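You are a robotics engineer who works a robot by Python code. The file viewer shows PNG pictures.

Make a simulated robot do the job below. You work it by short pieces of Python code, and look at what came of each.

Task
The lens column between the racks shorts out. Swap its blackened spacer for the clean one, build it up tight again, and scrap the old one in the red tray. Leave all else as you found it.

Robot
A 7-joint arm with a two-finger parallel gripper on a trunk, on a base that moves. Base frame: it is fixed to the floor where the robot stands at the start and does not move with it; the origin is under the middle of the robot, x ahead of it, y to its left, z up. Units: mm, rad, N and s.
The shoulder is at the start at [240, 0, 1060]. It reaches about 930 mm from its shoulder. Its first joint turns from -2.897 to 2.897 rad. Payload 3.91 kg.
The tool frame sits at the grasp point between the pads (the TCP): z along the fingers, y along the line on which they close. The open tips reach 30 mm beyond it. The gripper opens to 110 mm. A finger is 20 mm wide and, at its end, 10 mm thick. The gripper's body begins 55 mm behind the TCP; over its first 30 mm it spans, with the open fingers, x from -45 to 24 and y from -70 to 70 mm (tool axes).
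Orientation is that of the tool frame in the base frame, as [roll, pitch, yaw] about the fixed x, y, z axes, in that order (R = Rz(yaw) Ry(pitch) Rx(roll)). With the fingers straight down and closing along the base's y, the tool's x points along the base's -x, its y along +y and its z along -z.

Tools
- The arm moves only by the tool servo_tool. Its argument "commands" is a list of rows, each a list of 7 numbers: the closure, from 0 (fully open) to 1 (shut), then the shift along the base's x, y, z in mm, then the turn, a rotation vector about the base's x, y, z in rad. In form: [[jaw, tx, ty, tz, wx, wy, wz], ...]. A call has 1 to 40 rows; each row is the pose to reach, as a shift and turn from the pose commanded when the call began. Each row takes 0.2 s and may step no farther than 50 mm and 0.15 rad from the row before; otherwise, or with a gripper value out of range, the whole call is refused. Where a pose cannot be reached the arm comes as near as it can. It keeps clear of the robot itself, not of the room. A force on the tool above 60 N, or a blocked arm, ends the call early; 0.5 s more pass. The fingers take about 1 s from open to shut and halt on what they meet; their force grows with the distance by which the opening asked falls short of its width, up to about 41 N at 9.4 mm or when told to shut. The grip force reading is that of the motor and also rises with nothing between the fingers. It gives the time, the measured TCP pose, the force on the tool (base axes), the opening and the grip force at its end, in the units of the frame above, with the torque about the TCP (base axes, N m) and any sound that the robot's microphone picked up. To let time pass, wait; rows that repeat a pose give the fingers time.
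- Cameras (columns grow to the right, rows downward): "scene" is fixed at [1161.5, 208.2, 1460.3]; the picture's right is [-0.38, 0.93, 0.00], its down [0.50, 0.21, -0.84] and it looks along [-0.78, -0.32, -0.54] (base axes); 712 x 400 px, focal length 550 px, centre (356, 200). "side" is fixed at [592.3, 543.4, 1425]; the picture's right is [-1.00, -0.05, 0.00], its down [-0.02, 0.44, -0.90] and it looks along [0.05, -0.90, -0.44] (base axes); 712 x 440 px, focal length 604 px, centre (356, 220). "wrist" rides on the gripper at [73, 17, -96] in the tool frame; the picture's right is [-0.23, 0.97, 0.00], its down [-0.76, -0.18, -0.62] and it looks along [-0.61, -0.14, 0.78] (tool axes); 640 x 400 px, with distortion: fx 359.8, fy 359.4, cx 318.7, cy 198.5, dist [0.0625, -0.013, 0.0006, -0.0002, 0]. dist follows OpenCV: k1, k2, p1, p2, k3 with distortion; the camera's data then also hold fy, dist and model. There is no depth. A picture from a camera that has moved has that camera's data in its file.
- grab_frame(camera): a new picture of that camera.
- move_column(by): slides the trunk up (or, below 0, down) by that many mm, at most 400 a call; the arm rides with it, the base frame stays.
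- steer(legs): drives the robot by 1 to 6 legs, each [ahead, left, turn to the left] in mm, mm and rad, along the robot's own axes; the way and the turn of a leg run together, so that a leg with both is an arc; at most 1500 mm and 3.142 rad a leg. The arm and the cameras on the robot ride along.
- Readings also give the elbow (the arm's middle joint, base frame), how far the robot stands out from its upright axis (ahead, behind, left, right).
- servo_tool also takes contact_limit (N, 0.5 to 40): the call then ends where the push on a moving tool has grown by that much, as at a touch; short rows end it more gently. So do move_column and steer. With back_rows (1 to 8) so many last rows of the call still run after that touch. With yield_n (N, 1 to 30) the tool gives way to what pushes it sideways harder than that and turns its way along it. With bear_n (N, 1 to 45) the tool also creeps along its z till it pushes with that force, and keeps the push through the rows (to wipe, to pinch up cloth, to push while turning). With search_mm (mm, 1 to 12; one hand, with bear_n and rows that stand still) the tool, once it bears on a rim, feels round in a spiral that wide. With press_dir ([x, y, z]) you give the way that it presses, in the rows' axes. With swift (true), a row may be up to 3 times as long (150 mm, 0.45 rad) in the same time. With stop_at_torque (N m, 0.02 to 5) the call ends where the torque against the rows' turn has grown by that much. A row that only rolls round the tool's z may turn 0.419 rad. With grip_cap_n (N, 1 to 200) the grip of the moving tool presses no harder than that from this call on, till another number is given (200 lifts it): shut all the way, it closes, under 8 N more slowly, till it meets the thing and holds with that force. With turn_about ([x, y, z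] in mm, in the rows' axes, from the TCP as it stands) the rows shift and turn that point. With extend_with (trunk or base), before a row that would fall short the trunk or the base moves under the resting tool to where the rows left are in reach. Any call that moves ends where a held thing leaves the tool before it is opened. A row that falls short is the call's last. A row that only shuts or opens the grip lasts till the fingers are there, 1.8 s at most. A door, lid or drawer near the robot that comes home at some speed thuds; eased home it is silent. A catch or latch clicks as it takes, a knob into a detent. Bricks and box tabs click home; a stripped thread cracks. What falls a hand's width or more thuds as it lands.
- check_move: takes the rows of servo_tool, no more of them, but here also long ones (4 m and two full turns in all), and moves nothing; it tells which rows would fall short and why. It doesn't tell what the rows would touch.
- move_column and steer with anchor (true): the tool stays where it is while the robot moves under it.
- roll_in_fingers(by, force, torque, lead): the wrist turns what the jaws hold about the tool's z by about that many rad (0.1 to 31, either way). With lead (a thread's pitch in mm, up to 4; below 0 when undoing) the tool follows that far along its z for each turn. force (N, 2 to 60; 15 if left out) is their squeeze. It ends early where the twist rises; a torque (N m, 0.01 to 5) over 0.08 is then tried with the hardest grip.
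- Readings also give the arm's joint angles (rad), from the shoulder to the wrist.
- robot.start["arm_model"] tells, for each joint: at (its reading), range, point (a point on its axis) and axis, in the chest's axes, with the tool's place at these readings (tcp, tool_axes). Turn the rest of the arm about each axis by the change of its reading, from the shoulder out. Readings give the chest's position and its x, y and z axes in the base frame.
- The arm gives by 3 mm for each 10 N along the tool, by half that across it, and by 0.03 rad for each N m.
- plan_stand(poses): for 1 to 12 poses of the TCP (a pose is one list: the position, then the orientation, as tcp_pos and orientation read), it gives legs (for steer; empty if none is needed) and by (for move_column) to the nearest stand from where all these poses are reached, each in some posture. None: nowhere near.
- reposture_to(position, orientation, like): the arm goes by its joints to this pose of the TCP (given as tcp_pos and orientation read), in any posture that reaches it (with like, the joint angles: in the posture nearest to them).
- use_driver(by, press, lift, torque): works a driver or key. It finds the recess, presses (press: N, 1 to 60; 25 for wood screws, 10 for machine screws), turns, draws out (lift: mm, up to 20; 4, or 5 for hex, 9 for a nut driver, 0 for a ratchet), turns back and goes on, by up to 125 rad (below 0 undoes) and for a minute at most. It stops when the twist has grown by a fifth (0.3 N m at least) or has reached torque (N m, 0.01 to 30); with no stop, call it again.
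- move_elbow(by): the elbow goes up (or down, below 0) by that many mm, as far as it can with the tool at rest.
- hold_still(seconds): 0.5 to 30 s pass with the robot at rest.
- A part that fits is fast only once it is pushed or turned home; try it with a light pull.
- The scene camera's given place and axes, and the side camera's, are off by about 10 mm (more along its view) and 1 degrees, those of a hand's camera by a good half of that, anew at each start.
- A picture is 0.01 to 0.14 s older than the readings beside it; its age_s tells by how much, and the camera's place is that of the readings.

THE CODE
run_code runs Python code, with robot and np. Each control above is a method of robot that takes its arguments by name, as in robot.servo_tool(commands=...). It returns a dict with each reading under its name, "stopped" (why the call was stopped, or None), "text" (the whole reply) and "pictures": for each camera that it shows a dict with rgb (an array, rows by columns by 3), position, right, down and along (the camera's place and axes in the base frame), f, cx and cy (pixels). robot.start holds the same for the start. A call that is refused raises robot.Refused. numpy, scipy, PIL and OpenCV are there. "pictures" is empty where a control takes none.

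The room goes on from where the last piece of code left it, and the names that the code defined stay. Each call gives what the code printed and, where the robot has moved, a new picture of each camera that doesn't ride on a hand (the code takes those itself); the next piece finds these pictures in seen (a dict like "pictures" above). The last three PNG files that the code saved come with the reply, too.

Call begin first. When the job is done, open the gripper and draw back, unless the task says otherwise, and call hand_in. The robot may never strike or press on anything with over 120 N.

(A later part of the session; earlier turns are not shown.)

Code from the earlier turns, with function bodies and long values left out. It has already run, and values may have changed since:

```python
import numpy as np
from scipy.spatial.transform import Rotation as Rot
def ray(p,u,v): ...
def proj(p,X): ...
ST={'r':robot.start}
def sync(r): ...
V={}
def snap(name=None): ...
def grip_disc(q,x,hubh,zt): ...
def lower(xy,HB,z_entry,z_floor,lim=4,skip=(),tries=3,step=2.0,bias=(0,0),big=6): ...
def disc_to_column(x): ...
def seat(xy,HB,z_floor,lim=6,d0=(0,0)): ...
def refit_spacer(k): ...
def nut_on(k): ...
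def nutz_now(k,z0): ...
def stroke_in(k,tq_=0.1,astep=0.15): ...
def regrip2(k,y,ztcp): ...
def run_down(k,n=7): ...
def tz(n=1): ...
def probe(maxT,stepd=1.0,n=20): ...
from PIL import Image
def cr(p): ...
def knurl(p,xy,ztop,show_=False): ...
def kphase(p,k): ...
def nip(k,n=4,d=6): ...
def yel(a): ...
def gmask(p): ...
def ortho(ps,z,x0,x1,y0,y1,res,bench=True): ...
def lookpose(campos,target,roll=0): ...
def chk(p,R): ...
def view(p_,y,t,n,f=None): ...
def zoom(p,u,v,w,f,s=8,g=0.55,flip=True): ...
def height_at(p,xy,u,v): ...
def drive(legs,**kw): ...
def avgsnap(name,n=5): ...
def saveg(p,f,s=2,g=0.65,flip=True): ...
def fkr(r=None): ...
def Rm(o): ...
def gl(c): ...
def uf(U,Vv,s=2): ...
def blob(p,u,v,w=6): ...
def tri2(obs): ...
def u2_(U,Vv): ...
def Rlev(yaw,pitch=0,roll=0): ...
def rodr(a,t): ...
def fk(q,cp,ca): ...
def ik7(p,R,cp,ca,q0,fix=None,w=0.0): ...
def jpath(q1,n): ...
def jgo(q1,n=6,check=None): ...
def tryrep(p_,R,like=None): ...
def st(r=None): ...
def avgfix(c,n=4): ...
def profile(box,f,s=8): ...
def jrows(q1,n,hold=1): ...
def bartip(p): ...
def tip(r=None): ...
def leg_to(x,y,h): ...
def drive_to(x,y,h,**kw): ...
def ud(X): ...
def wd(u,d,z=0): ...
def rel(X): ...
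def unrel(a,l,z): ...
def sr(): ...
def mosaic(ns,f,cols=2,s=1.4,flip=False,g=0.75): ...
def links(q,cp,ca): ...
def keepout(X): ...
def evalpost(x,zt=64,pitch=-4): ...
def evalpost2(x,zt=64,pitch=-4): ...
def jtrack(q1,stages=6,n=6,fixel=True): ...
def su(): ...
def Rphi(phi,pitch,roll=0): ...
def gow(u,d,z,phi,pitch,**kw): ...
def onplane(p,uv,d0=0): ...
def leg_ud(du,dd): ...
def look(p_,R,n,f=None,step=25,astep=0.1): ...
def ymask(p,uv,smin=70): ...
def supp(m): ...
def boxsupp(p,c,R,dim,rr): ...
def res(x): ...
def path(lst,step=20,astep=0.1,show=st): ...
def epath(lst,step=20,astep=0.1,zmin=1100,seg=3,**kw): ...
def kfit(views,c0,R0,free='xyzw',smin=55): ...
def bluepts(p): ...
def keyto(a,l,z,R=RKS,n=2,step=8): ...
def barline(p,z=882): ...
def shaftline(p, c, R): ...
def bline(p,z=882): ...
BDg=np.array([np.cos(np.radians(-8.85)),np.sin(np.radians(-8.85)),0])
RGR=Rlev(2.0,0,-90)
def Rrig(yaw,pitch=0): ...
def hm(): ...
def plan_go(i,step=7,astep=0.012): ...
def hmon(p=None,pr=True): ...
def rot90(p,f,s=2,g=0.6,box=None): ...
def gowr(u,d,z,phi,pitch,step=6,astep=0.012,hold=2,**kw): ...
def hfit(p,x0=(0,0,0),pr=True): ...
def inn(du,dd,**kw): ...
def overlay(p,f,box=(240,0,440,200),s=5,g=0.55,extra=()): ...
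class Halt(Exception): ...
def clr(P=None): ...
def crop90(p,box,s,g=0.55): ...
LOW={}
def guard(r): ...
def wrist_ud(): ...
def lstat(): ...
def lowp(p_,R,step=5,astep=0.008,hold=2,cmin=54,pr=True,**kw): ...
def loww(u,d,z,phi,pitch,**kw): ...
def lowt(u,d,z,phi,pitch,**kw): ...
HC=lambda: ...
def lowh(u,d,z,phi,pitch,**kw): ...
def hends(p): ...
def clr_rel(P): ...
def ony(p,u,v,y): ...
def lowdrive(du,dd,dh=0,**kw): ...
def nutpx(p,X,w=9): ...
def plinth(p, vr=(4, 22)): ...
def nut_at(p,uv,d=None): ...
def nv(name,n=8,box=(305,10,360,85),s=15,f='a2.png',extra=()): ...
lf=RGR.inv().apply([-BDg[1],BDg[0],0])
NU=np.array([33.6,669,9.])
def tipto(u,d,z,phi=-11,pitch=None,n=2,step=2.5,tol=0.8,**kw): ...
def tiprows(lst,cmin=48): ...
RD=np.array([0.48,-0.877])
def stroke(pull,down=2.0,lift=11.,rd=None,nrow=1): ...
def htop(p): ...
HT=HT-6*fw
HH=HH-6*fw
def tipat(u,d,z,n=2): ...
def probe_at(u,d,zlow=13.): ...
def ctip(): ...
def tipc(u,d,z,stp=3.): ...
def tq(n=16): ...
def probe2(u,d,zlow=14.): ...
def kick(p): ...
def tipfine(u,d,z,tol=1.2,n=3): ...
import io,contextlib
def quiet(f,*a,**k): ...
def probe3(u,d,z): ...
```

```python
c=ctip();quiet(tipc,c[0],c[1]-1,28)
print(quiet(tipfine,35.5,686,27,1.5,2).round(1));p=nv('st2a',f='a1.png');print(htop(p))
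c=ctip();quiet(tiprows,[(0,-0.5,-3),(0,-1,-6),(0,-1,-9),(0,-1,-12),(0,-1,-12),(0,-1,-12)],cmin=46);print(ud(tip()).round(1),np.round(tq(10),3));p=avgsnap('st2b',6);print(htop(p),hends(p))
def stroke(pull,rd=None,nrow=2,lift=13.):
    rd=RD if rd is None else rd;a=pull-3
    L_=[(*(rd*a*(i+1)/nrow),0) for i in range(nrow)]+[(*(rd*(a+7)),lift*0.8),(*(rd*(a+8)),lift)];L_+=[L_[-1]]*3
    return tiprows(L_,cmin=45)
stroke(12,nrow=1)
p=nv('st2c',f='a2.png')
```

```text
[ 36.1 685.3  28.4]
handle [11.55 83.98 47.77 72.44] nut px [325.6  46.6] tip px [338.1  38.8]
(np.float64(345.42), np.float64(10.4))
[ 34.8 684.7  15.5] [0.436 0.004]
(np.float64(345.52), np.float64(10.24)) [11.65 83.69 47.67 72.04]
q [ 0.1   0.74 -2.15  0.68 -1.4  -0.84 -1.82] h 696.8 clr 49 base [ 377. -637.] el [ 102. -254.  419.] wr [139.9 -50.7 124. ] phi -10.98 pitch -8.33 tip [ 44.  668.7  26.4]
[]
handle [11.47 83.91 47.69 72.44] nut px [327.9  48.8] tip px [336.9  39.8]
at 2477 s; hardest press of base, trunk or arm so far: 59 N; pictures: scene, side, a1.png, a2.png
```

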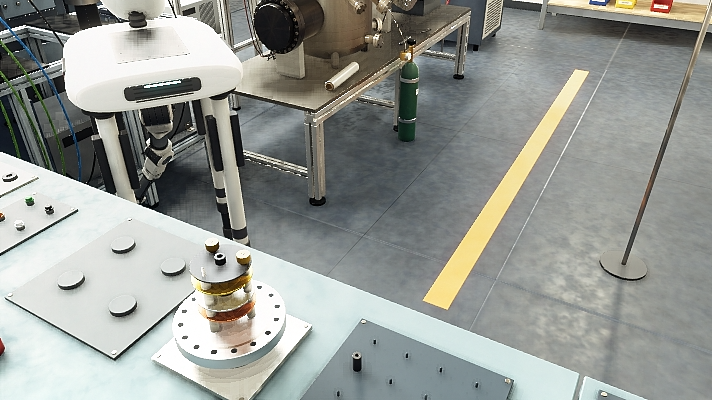

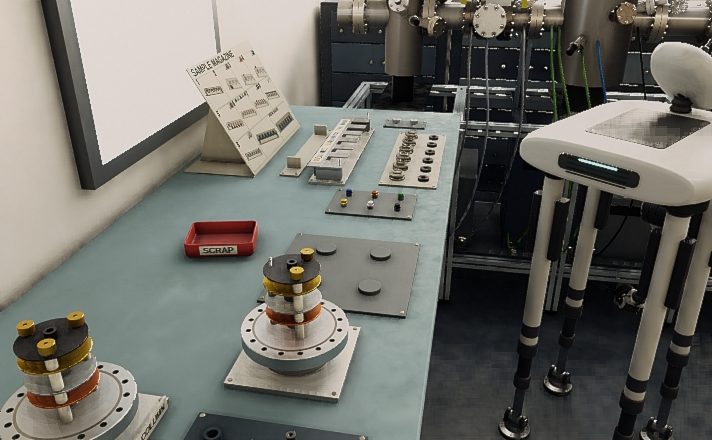

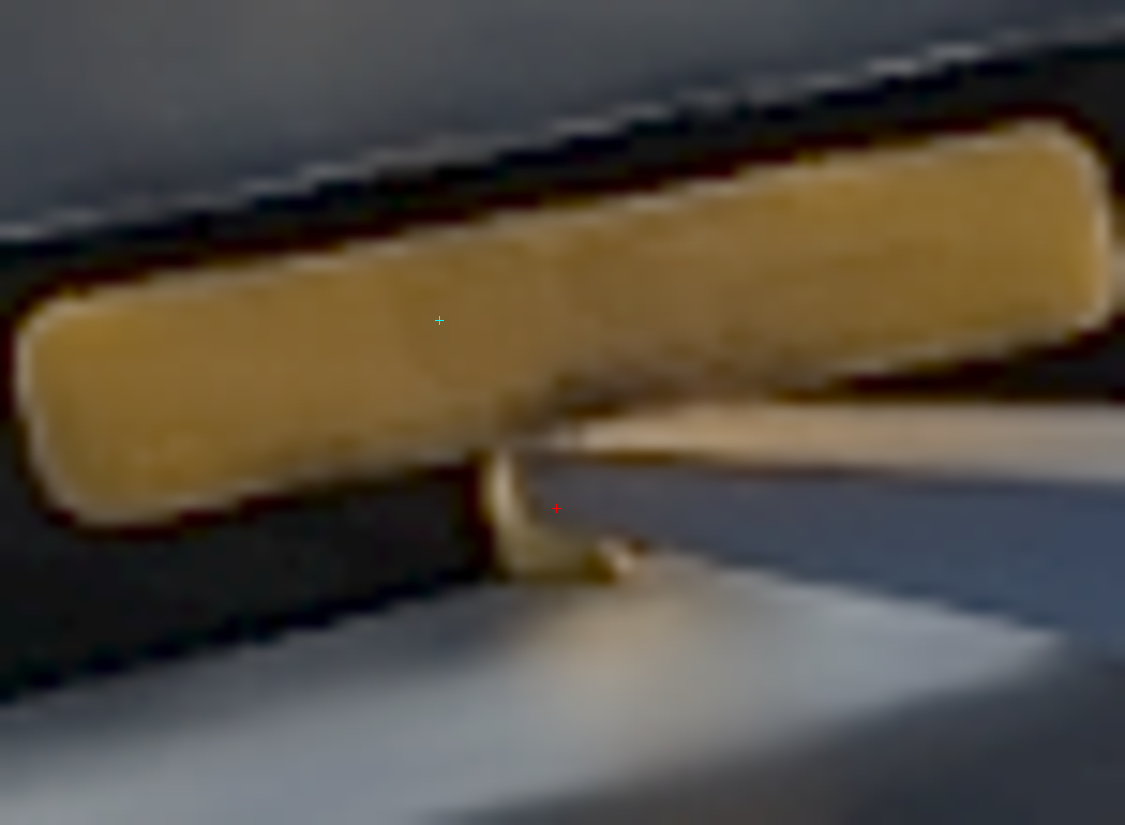

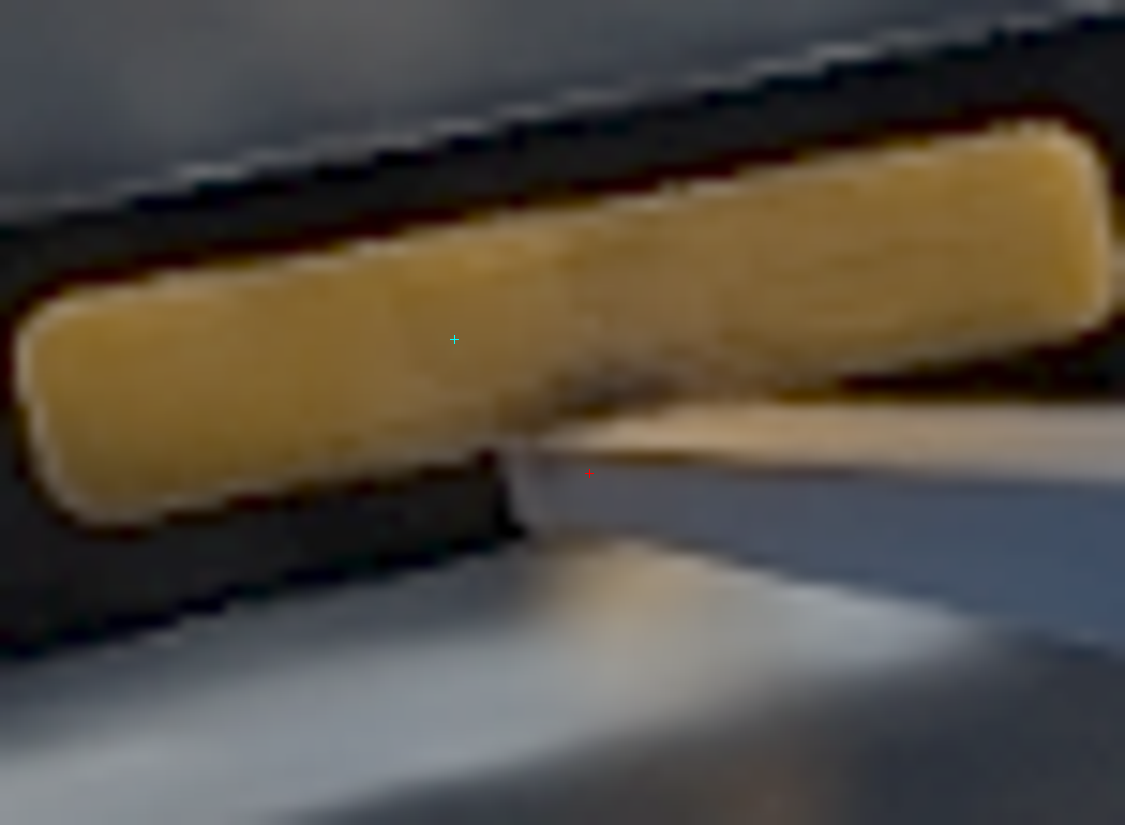

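```python
quiet(tipc,40,660,30);quiet(tipc,30,650,42);lstat()
p=nv('st2d',n=12,f='a2.png',box=(300,10,365,95),s=13)
o=plinth(p);print(np.median(o[:,1]),o[:,1].std())
```

```text
q [ 0.21  0.78 -2.25  0.79 -1.38 -0.89 -1.84] h 695.4 clr 52 base [ 377. -637.] el [  76. -267.  423.] wr [125.4 -70.3 124. ] phi -10.85 pitch -7.16 tip [ 30.6 651.   41.4]
handle [11.46 83.7  47.58 72.24] nut px [318.8  39.3] tip px [337.3  39.9]
684.0561924252495 0.8686823920912097
at 2479 s; hardest press of base, trunk or arm so far: 59 N; pictures: scene, side, a2.png
```

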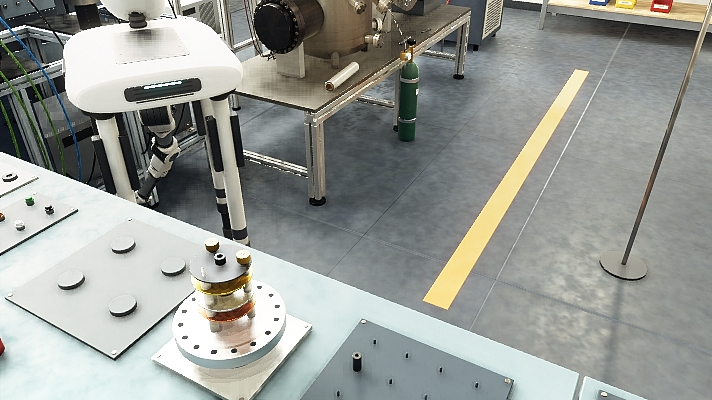

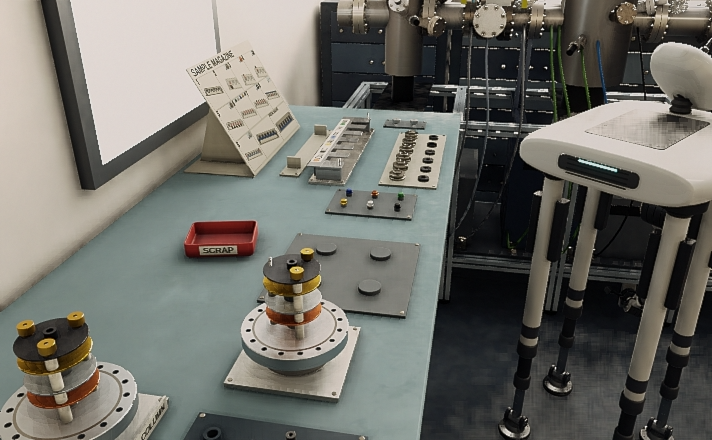

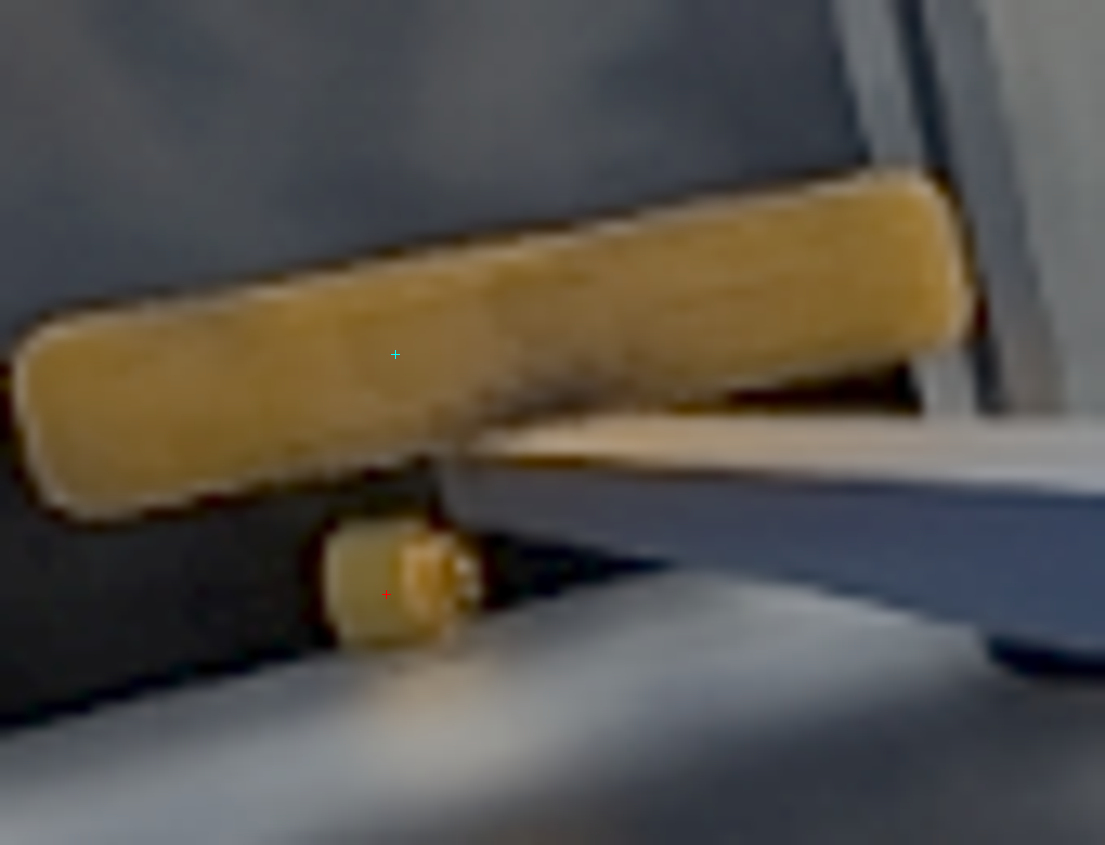

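```python
def lowdrive(du,dd,dh=0,**kw):
    if clr()<49: raise Halt('clearance before drive')
    l=leg_ud(du,dd);l[2]=np.radians(dh);r=robot.steer(legs=[[float(x) for x in l]],**kw);sync(r);guard(r);print('after drive clr %.0f'%clr())
    return lowp(unrel(*LOW['p']),Rot.from_euler('z',r['robot x, y, heading'][2])*LOW['R'],cmin=47)
w=wrist_ud();loww(w[0]+4,w[1],123,-10,-7.6,cmin=49)
lowdrive(15,-170,contact_limit=8);print(hends(snap()))
```

```text
q [ 0.2   0.78 -2.24  0.79 -1.38 -0.89 -1.85] h 695.4 clr 52 base [ 377. -637.] el [  79. -266.  423.] wr [131.5 -69.5 121.3] phi -10.29 pitch -7.37 tip [ 43.9 652.4  35.9]
after drive clr 55
q [ 0.2   0.78 -2.24  0.81 -1.38 -0.89 -1.87] h 695.3 clr 55 base [ 399. -804.] el [  93. -434.  423.] wr [ 149.4 -237.8  122.1] phi -10.01 pitch -7.47 tip [ 65.4 484.4  35.4]
[11.3  83.44 47.37 72.14]
at 2486 s; hardest press of base, trunk or arm so far: 59 N; pictures: scene, side
```

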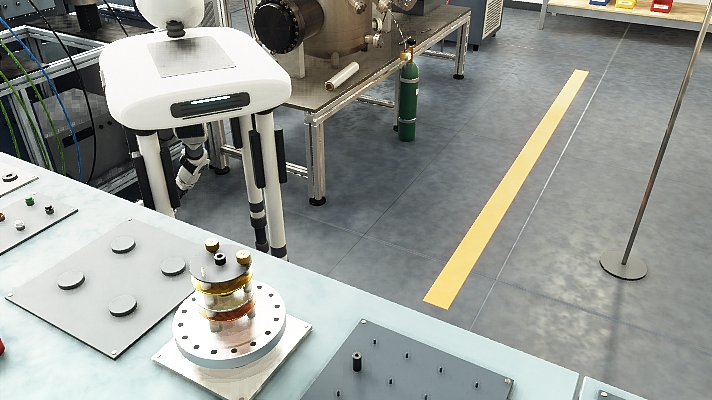

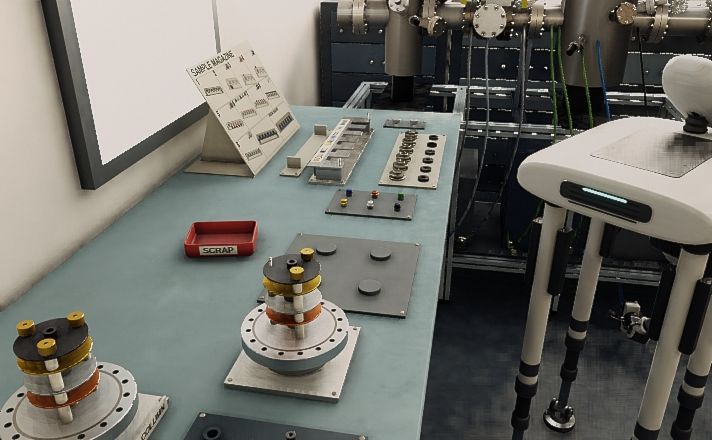

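```python
def tipw(u,d,z,wz,phi,step=2.5,**kw):
    pitch=-np.degrees(np.arcsin((wz-(z-8.4))/733));return lowt(u,d,z,phi,pitch,step=step,astep=0.004,hold=2,cmin=47,**kw)
tipw(65,484,1,123,-10)
for z,wz in [(-4,140),(-8,155),(-12,170),(-14,178)]:
    tipw(65,484,z,wz,-10);p=avgsnap('rock',8);print(htop(p),hends(p),np.round(tq(3),3))
overlay(p,'a2.png',(315,10,370,95),s=13,g=0.6,extra=[(tip(),(0,255,255)),(wd(*ud(tip())[:2],2.7),(255,0,0))])
```

```text
q [ 0.18  0.78 -2.24  0.78 -1.36 -0.84 -1.85] h 695.4 clr 56 base [ 399. -804.] el [  97. -430.  423.] wr [ 147.4 -232.6  122.3] phi -9.81 pitch -10.22 tip [ 66.8 485.    0.9]
q [ 0.23  0.81 -2.24  0.87 -1.33 -0.79 -1.92] h 695.3 clr 62 base [ 399. -804.] el [  81. -432.  431.] wr [ 147.8 -230.3  136.9] phi -9.89 pitch -11.61 tip [ 66.7 484.1  -1.9]
(np.float64(345.54), np.float64(10.05)) [11.54 83.39 47.46 71.85] [0.432 0.008]
q [ 0.27  0.84 -2.24  0.96 -1.28 -0.74 -1.99] h 695.3 clr 69 base [ 399. -804.] el [  66. -435.  439.] wr [ 146.4 -224.5  154.7] phi -9.85 pitch -13.49 tip [ 66.6 485.   -7.8]
(np.float64(345.79), np.float64(10.04)) [11.23 83.18 47.2  71.94] [0.446 0.021]
q [ 0.3   0.87 -2.23  1.02 -1.23 -0.71 -2.05] h 695.3 clr 74 base [ 399. -804.] el [  57. -436.  446.] wr [ 146.2 -219.7  168.9] phi -9.90 pitch -15.05 tip [ 66.6 485.1 -12.8]
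(np.float64(346.4), np.float64(10.06)) [11.08 83.22 47.15 72.14] [0.434 0.014]
q [ 0.31  0.88 -2.22  1.05 -1.2  -0.69 -2.08] h 695.3 clr 76 base [ 399. -804.] el [  51. -437.  450.] wr [ 145.1 -217.7  177.2] phi -9.89 pitch -15.79 tip [ 66.1 484.8 -13.7]
(np.float64(346.67), np.float64(10.18)) [11.02 83.36 47.19 72.34] [0.45 0.01]
at 2502 s; hardest press of base, trunk or arm so far: 59 N; pictures: scene, side, a2.png
```

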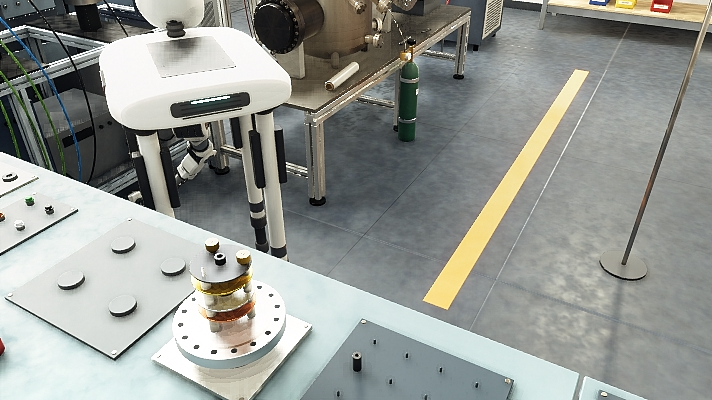

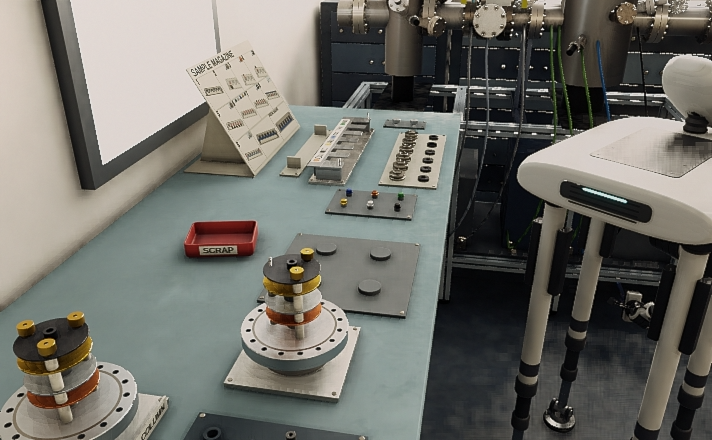

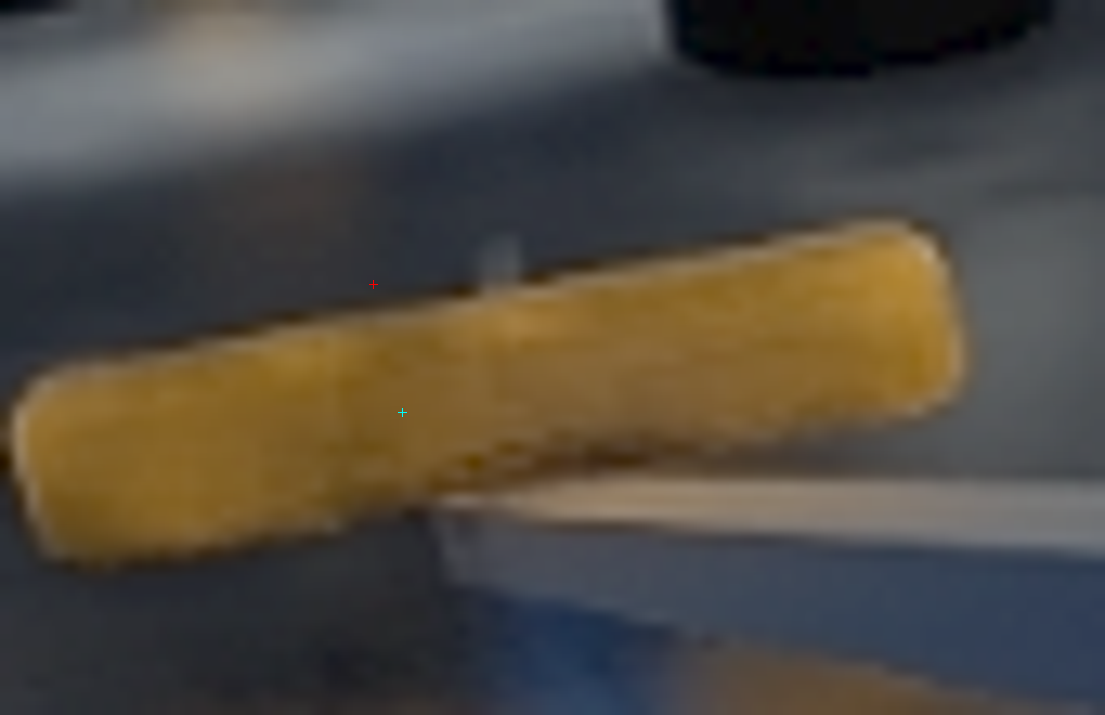

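```python
p=V['rock'];uv=np.array([370-255/13-0.5,10+498/13-0.5]);o,dr=ray(p,*uv);tn=tip();bdir=(Rm(ST['r']['orientation'])*RGR.inv()).apply(BDg);X=o+dr*((tn-o)@bdir)/(dr@bdir);lft=np.cross([0,0,1],bdir);lft/=np.linalg.norm(lft)
print('tip seen',ud(X).round(1),'left of nominal',((X-tn)@lft).round(1));dl=(X-tn)@lft
for z,wz in [(-8,155),(-3,138),(1,124),(14,123)]: quiet(tipw,65,484,z,wz,-10)
HT=HT+dl*lf;print(HT);lstat()
quiet(tipw,*ud(tip())[:2],32,123,-10);print(hends(snap()))
lowdrive(-12,90,contact_limit=8);lowdrive(0,72,contact_limit=8);print(hends(snap()))
```

```text
tip seen [ 50.9 486.6   2.6] left of nominal -14.9
[-110.18231599    8.4         518.12629459]
q [ 0.19  0.77 -2.24  0.79 -1.38 -0.85 -1.86] h 695.3 clr 55 base [ 399. -804.] el [  96. -432.  422.] wr [ 148.1 -235.2  122.8] phi -9.77 pitch -9.24 tip [ 53.  481.9  13.6]
[12.26 82.83 47.55 70.57]
after drive clr 52
q [ 0.19  0.77 -2.23  0.79 -1.39 -0.88 -1.86] h 694.1 clr 52 base [ 383. -712.] el [  81. -342.  420.] wr [ 133.5 -146.   121.5] phi -10.37 pitch -7.69 tip [ 30.3 572.6  32.1]
after drive clr 48
q [ 0.18  0.77 -2.23  0.76 -1.4  -0.88 -1.83] h 692.9 clr 48 base [ 380. -637.] el [  85. -267.  419.] wr [131.7 -71.  120.9] phi -10.37 pitch -7.69 tip [ 28.6 647.6  31.5]
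[12.39 82.76 47.58 70.37]
at 2518 s; hardest press of base, trunk or arm so far: 59 N; pictures: scene, side
```

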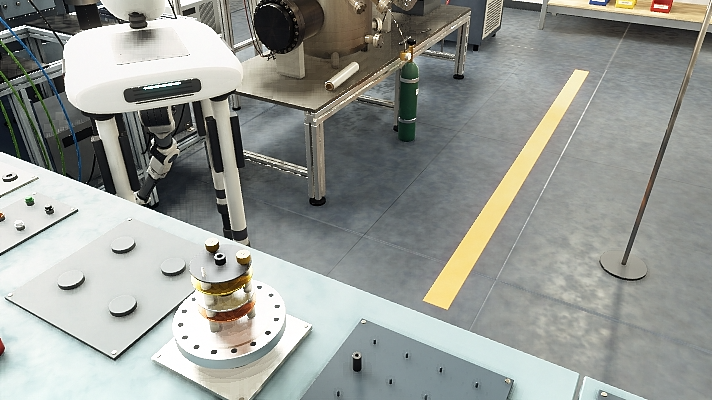

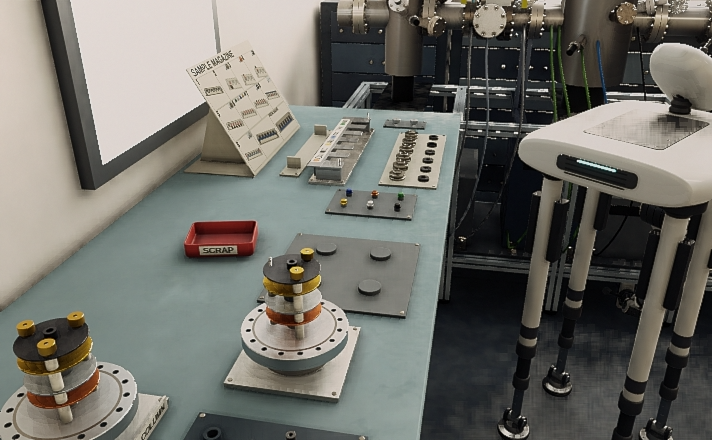

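```python
lstat()
```

```text
q [ 0.18  0.77 -2.23  0.76 -1.4  -0.88 -1.83] h 692.9 clr 48 base [ 380. -637.] el [  85. -267.  419.] wr [131.7 -71.  120.9] phi -10.37 pitch -7.69 tip [ 28.6 647.6  31.5]
at 2518 s; hardest press of base, trunk or arm so far: 59 N; pictures: none, as the robot has not moved
```

```python
p=nv('c1',n=8)
rot90(p,'a1.png',s=2)
overlay(p,'a3.png',box=(280,0,400,130),s=8,extra=[(wd(*NU),(255,0,0)),(tip(),(0,255,255))])
print(p['position'],ud(p['position']),NU,HH,HT)
```

```text
handle [12.54 82.81 47.68 70.27] nut px [326.   43.7] tip px [338.6  47.8]
[ -288.7 -1550.3   124.8] [202.15965836  39.32496066 124.8       ] [ 33.6 669.    9. ] [-69.02216227   9.9        382.4487591 ] [-110.18231599    8.4         518.12629459]
at 2518 s; hardest press of base, trunk or arm so far: 59 N; pictures: a2.png, a1.png, a3.png
```

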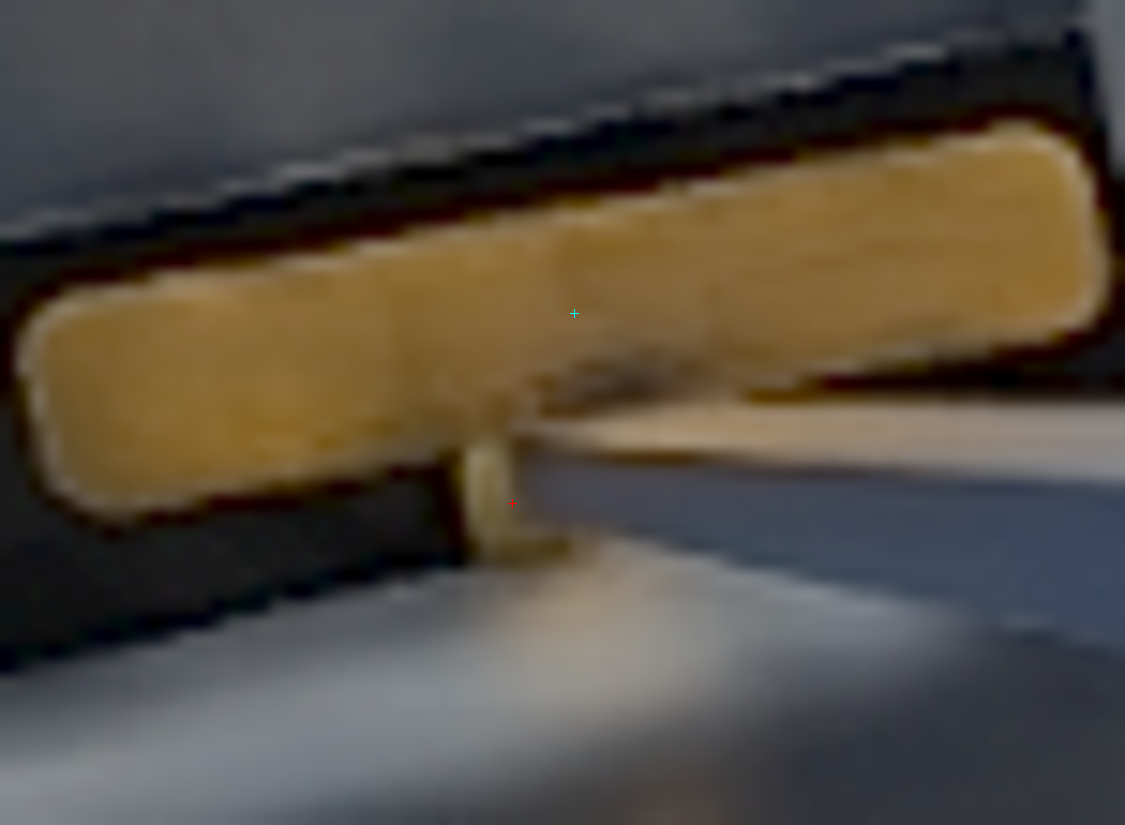

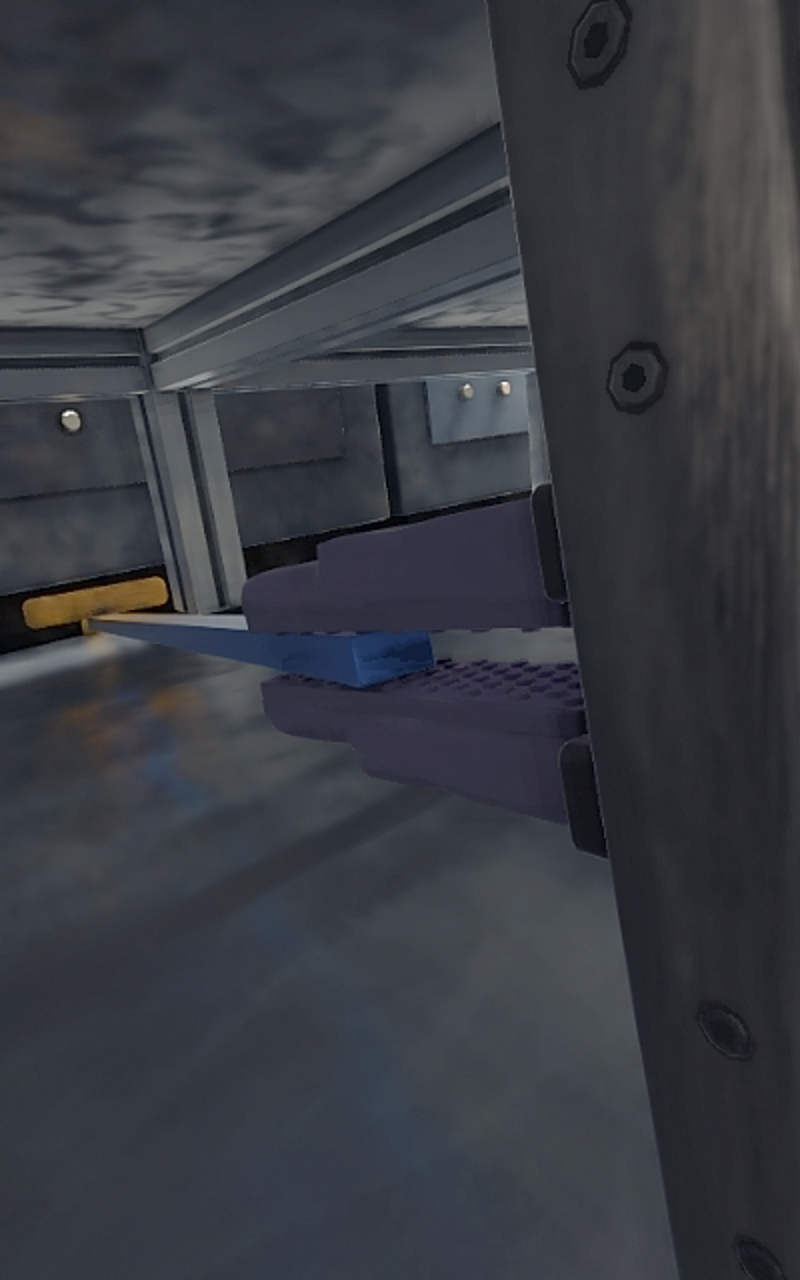

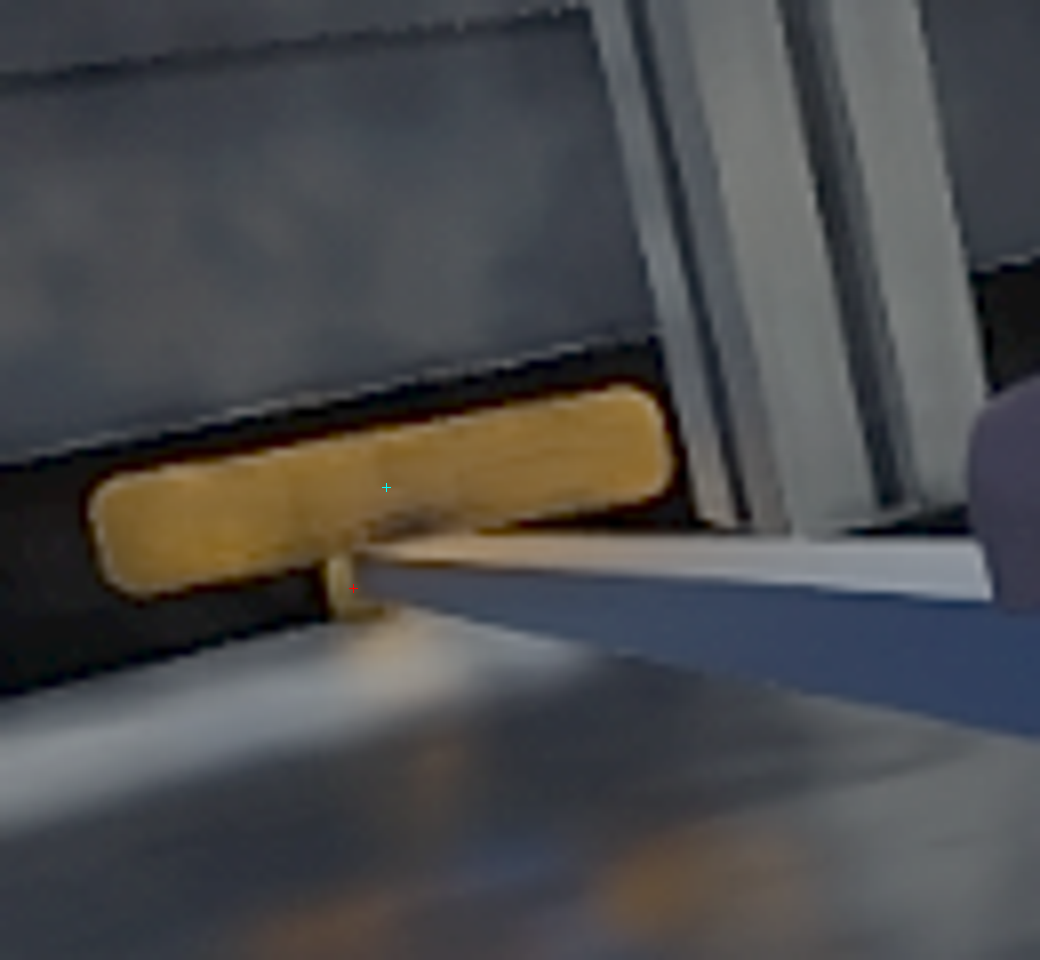

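```python
r=robot.move_elbow(by=20);print(r['text'][:300]);ST['r']=r;guard(r);sync(r);lstat()
p=avgsnap('c2',6);print(hends(p),htop(p))
print(ctip(),ud(tip()))
```

```text
clock: 2519.1
tcp_pos: [-366.6, -1634.3, 94.3]
orientation: [1.708, -0.027, -0.103]
contact_force: [-1.0, -0.4, -2.4]
ft_torque: [0.47, -0.13, 0.01]
opening: 7.9
gripper_force: 40.7
joint angles: [0.091, 0.86, -2.438, 0.791, -1.141, -0.979, -1.805]
elbow: [-374.9, -1255.8, 438.2]
trunk travel left (
q [ 0.09  0.86 -2.44  0.79 -1.14 -0.98 -1.8 ] h 692.5 clr 63 base [ 380. -637.] el [  85. -243.  437.] wr [131.2 -71.3 122.3] phi -10.04 pitch -8.01 tip [ 32.3 647.4  28.8]
[11.3  82.26 46.78 70.96] (np.float64(345.54), np.float64(10.61))
[ 32.25639612 647.41186634  28.80329351] [ 32.25639612 647.41186634  28.80329351]
at 2519 s; hardest press of base, trunk or arm so far: 59 N; pictures: scene, side
```

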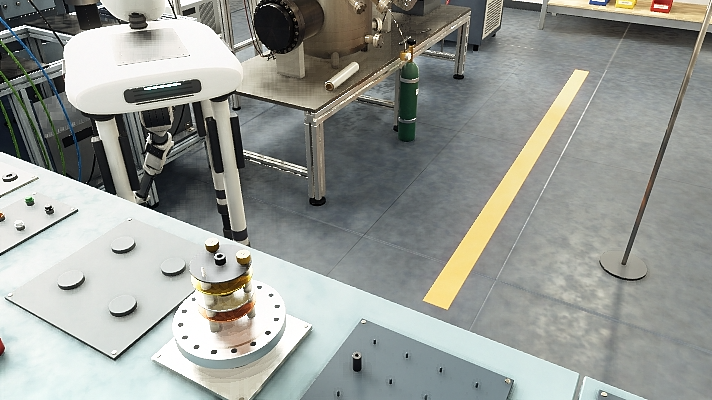

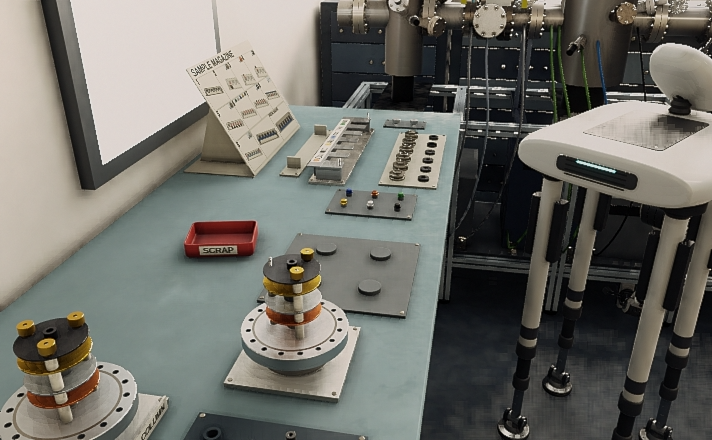

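```python
print(tq(10))
t=quiet(tipfine,33,672,29,1.5,2);print(t,'clr',clr());print(tq(8))
p=avgsnap('c3',6);print(hends(p),htop(p))
t=quiet(tipfine,33,672,12,1.5,1);print(t,'clr',clr());print(tq(12))
p=nv('c4',n=8);print(htop(p));lstat()
```

```text
(np.float64(0.49281869409398305), np.float64(0.004340858810113039))
[ 31.79095025 672.45185667  29.63185492] clr 50.86390835130463
(np.float64(0.4812109065471254), np.float64(0.005233536180267532))
[11.63 82.19 46.91 70.57] (np.float64(345.43), np.float64(10.74))
[ 31.7540595  673.42341074  17.307522  ] clr 48.90319733100072
(np.float64(0.4565021911897813), np.float64(0.006500544651843492))
handle [11.67 82.43 47.05 70.76] nut px [334.   51.1] tip px [339.6  50.2]
(np.float64(345.58), np.float64(10.55))
q [ 0.03  0.78 -2.22  0.6  -1.34 -0.85 -1.73] h 692.8 clr 49 base [ 380. -637.] el [ 113. -245.  421.] wr [130.3 -44.1 120.5] phi -10.03 pitch -8.76 tip [ 31.8 673.4  17.4]
at 2539 s; hardest press of base, trunk or arm so far: 59 N; pictures: scene, side, a2.png
```

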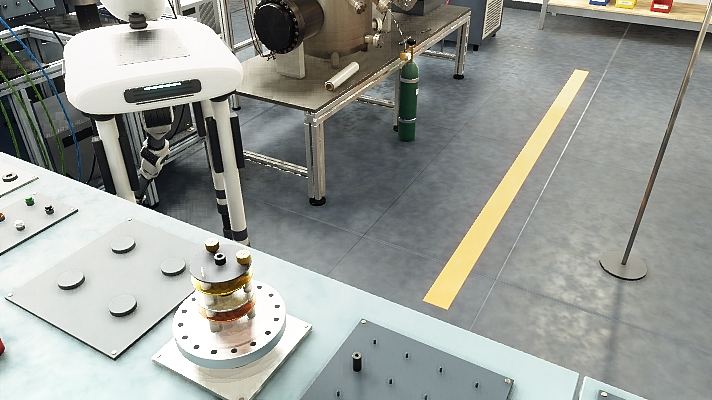

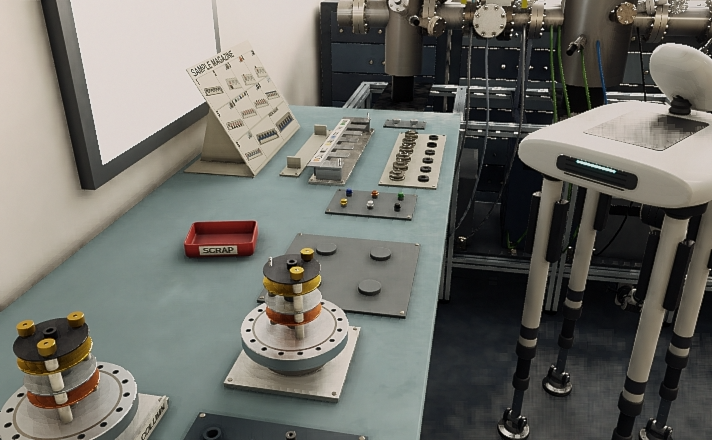

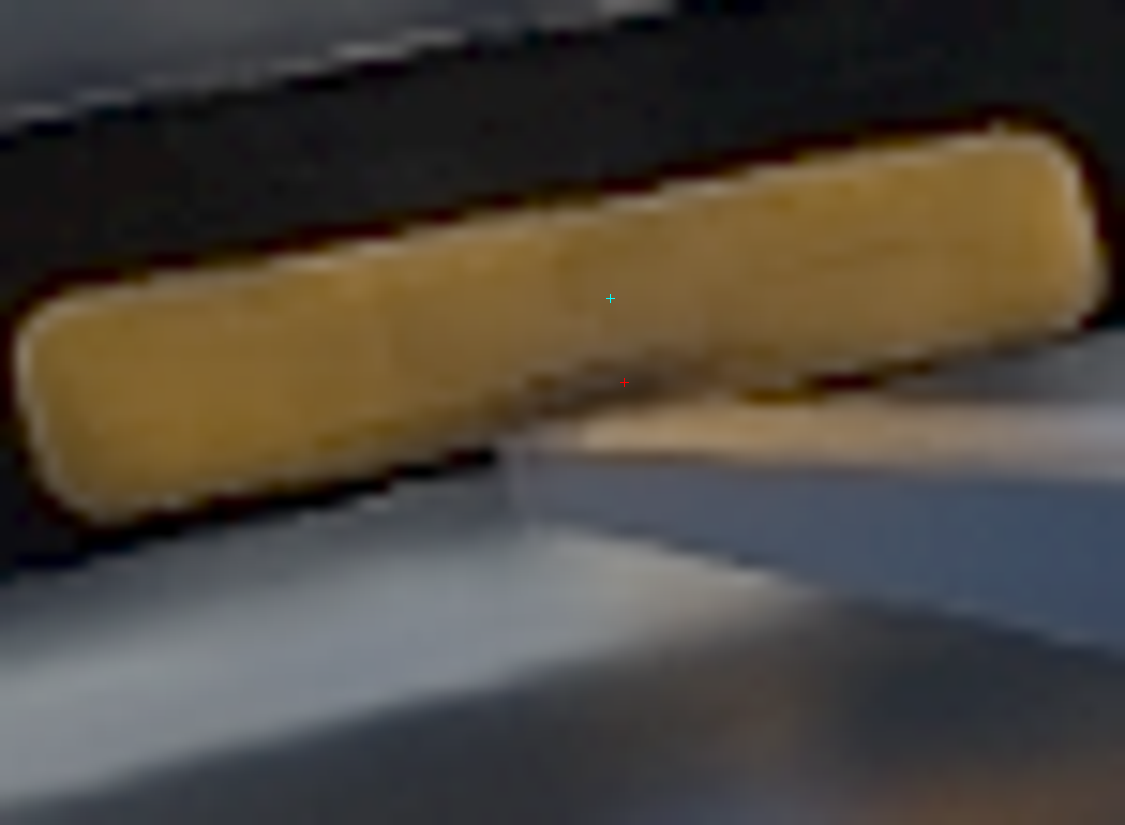

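```python
print(tq(14))
c=ctip();print(c)
r=tipc(c[0],c[1],c[2]-12)
print(tq(12))
p=nv('c5',n=10,box=(320,10,375,85));print(htop(p))
Image.fromarray(crop90(p,(335,35,362,70),30,g=0.45)).save('a3.png')
```

```text
(np.float64(0.4558007640106449), np.float64(0.005908641209113594))
[ 33. 672.  12.]
q [ 0.03  0.78 -2.22  0.61 -1.33 -0.83 -1.74] h 692.8 clr 50 base [ 380. -637.] el [ 112. -245.  421.] wr [130.3 -43.5 120.4] phi -10.22 pitch -10.15 tip [ 29.9 671.   -0.3]
[]
(np.float64(0.4552925131383081), np.float64(0.006997359100226975))
handle [10.82 81.69 46.26 70.86] nut px [342.8  47.7] tip px [337.6  50.9]
(np.float64(346.78), np.float64(10.34))
at 2554 s; hardest press of base, trunk or arm so far: 59 N; pictures: scene, side, a2.png, a3.png
```

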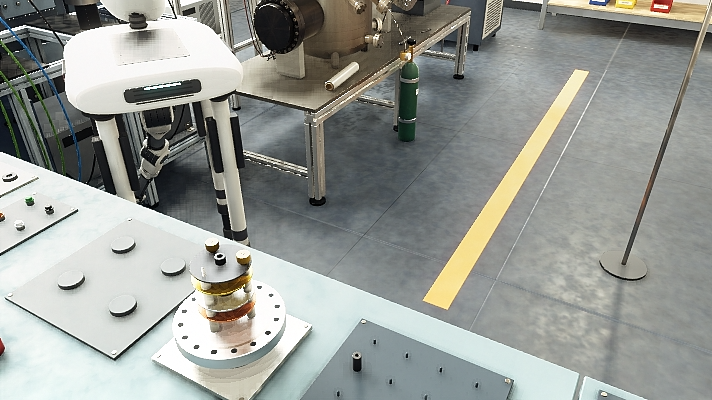

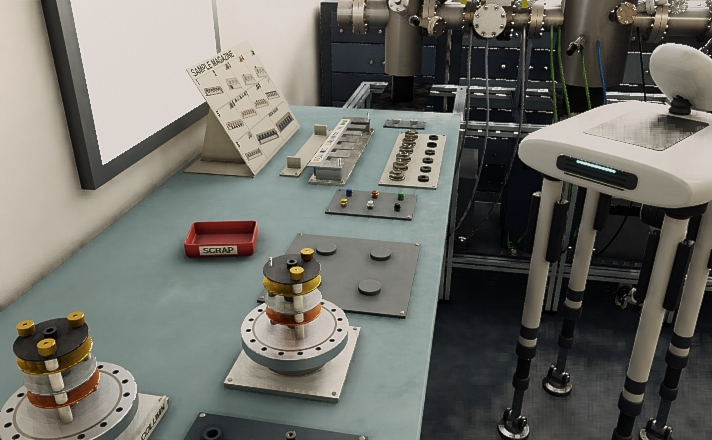

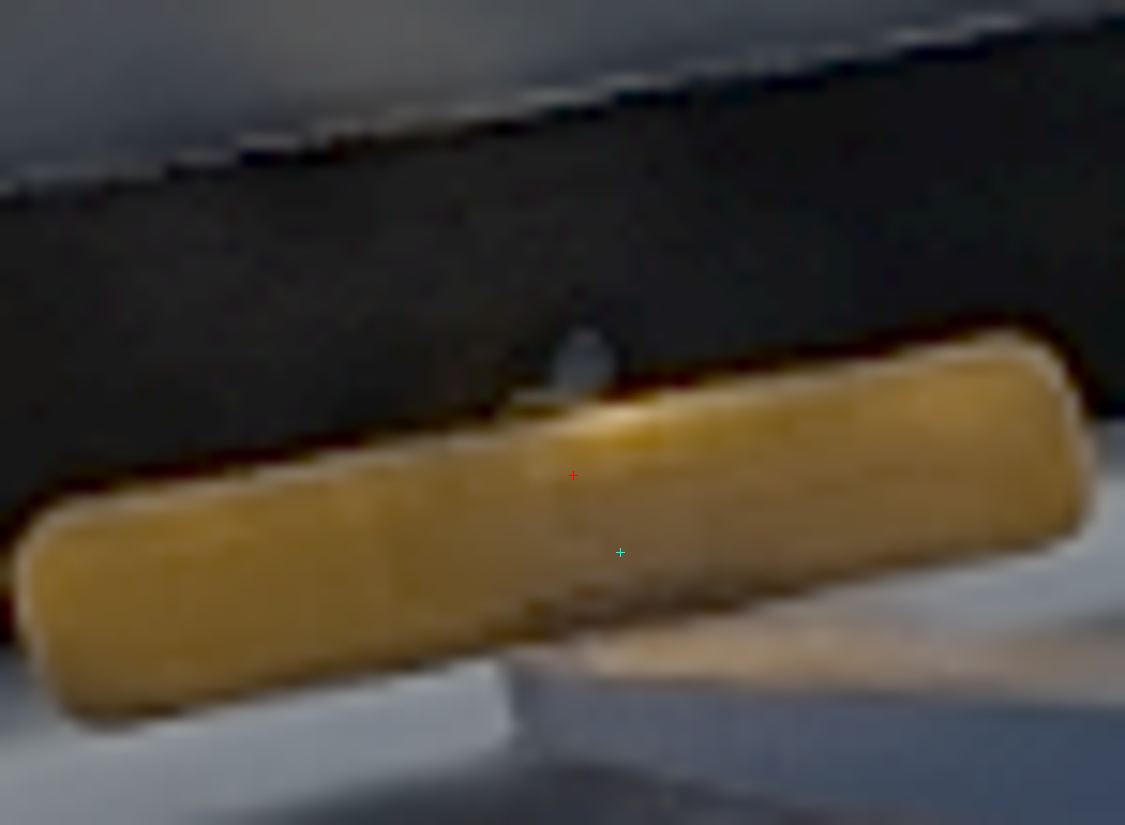

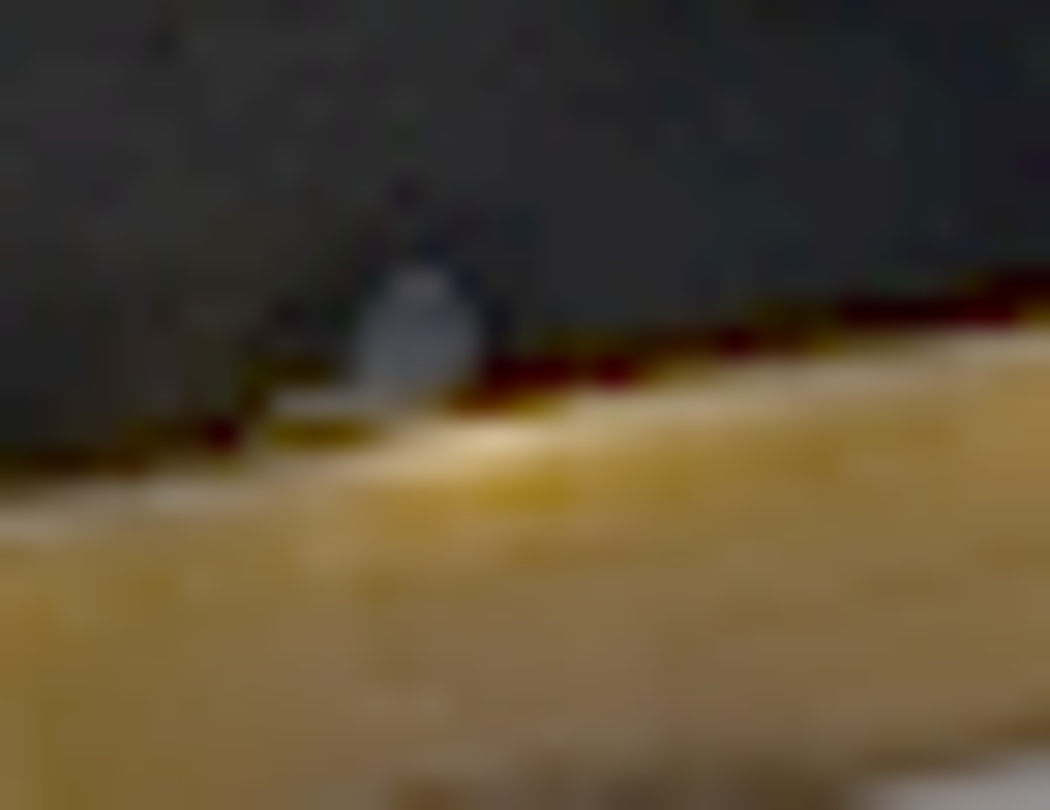

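```python
SD=np.array([-0.28,0.96])
def look_tip(name,n=8):
    p=avgsnap(name,n);print(hends(p),htop(p),'nut px',proj(p,wd(*NU)).round(1))
    return p
a0=crop90(V['c5'],(335,35,362,70),22,g=0.45)
r=tiprows([(*(SD*2),0),(*(SD*4),0),(*(SD*6),0),(*(SD*6),0),(*(SD*6),0)],cmin=45)
p=look_tip('c6');print(tq(8))
Image.fromarray(np.hstack([a0,crop90(p,(335,35,362,70),22,g=0.45)])).save('a3.png')
```

```text
q [-0.01  0.77 -2.21  0.55 -1.34 -0.82 -1.7 ] h 692.8 clr 48 base [ 380. -637.] el [ 121. -241.  420.] wr [128.4 -37.2 120.9] phi -10.04 pitch -9.99 tip [ 30.2 677.9   2.2]
[]
[ 9.94 81.69 45.81 71.75] (np.float64(346.85), np.float64(10.54)) nut px [342.8  48.2]
(np.float64(0.4568957908859326), np.float64(0.0054366140701964955))
at 2559 s; hardest press of base, trunk or arm so far: 59 N; pictures: scene, side, a3.png
```

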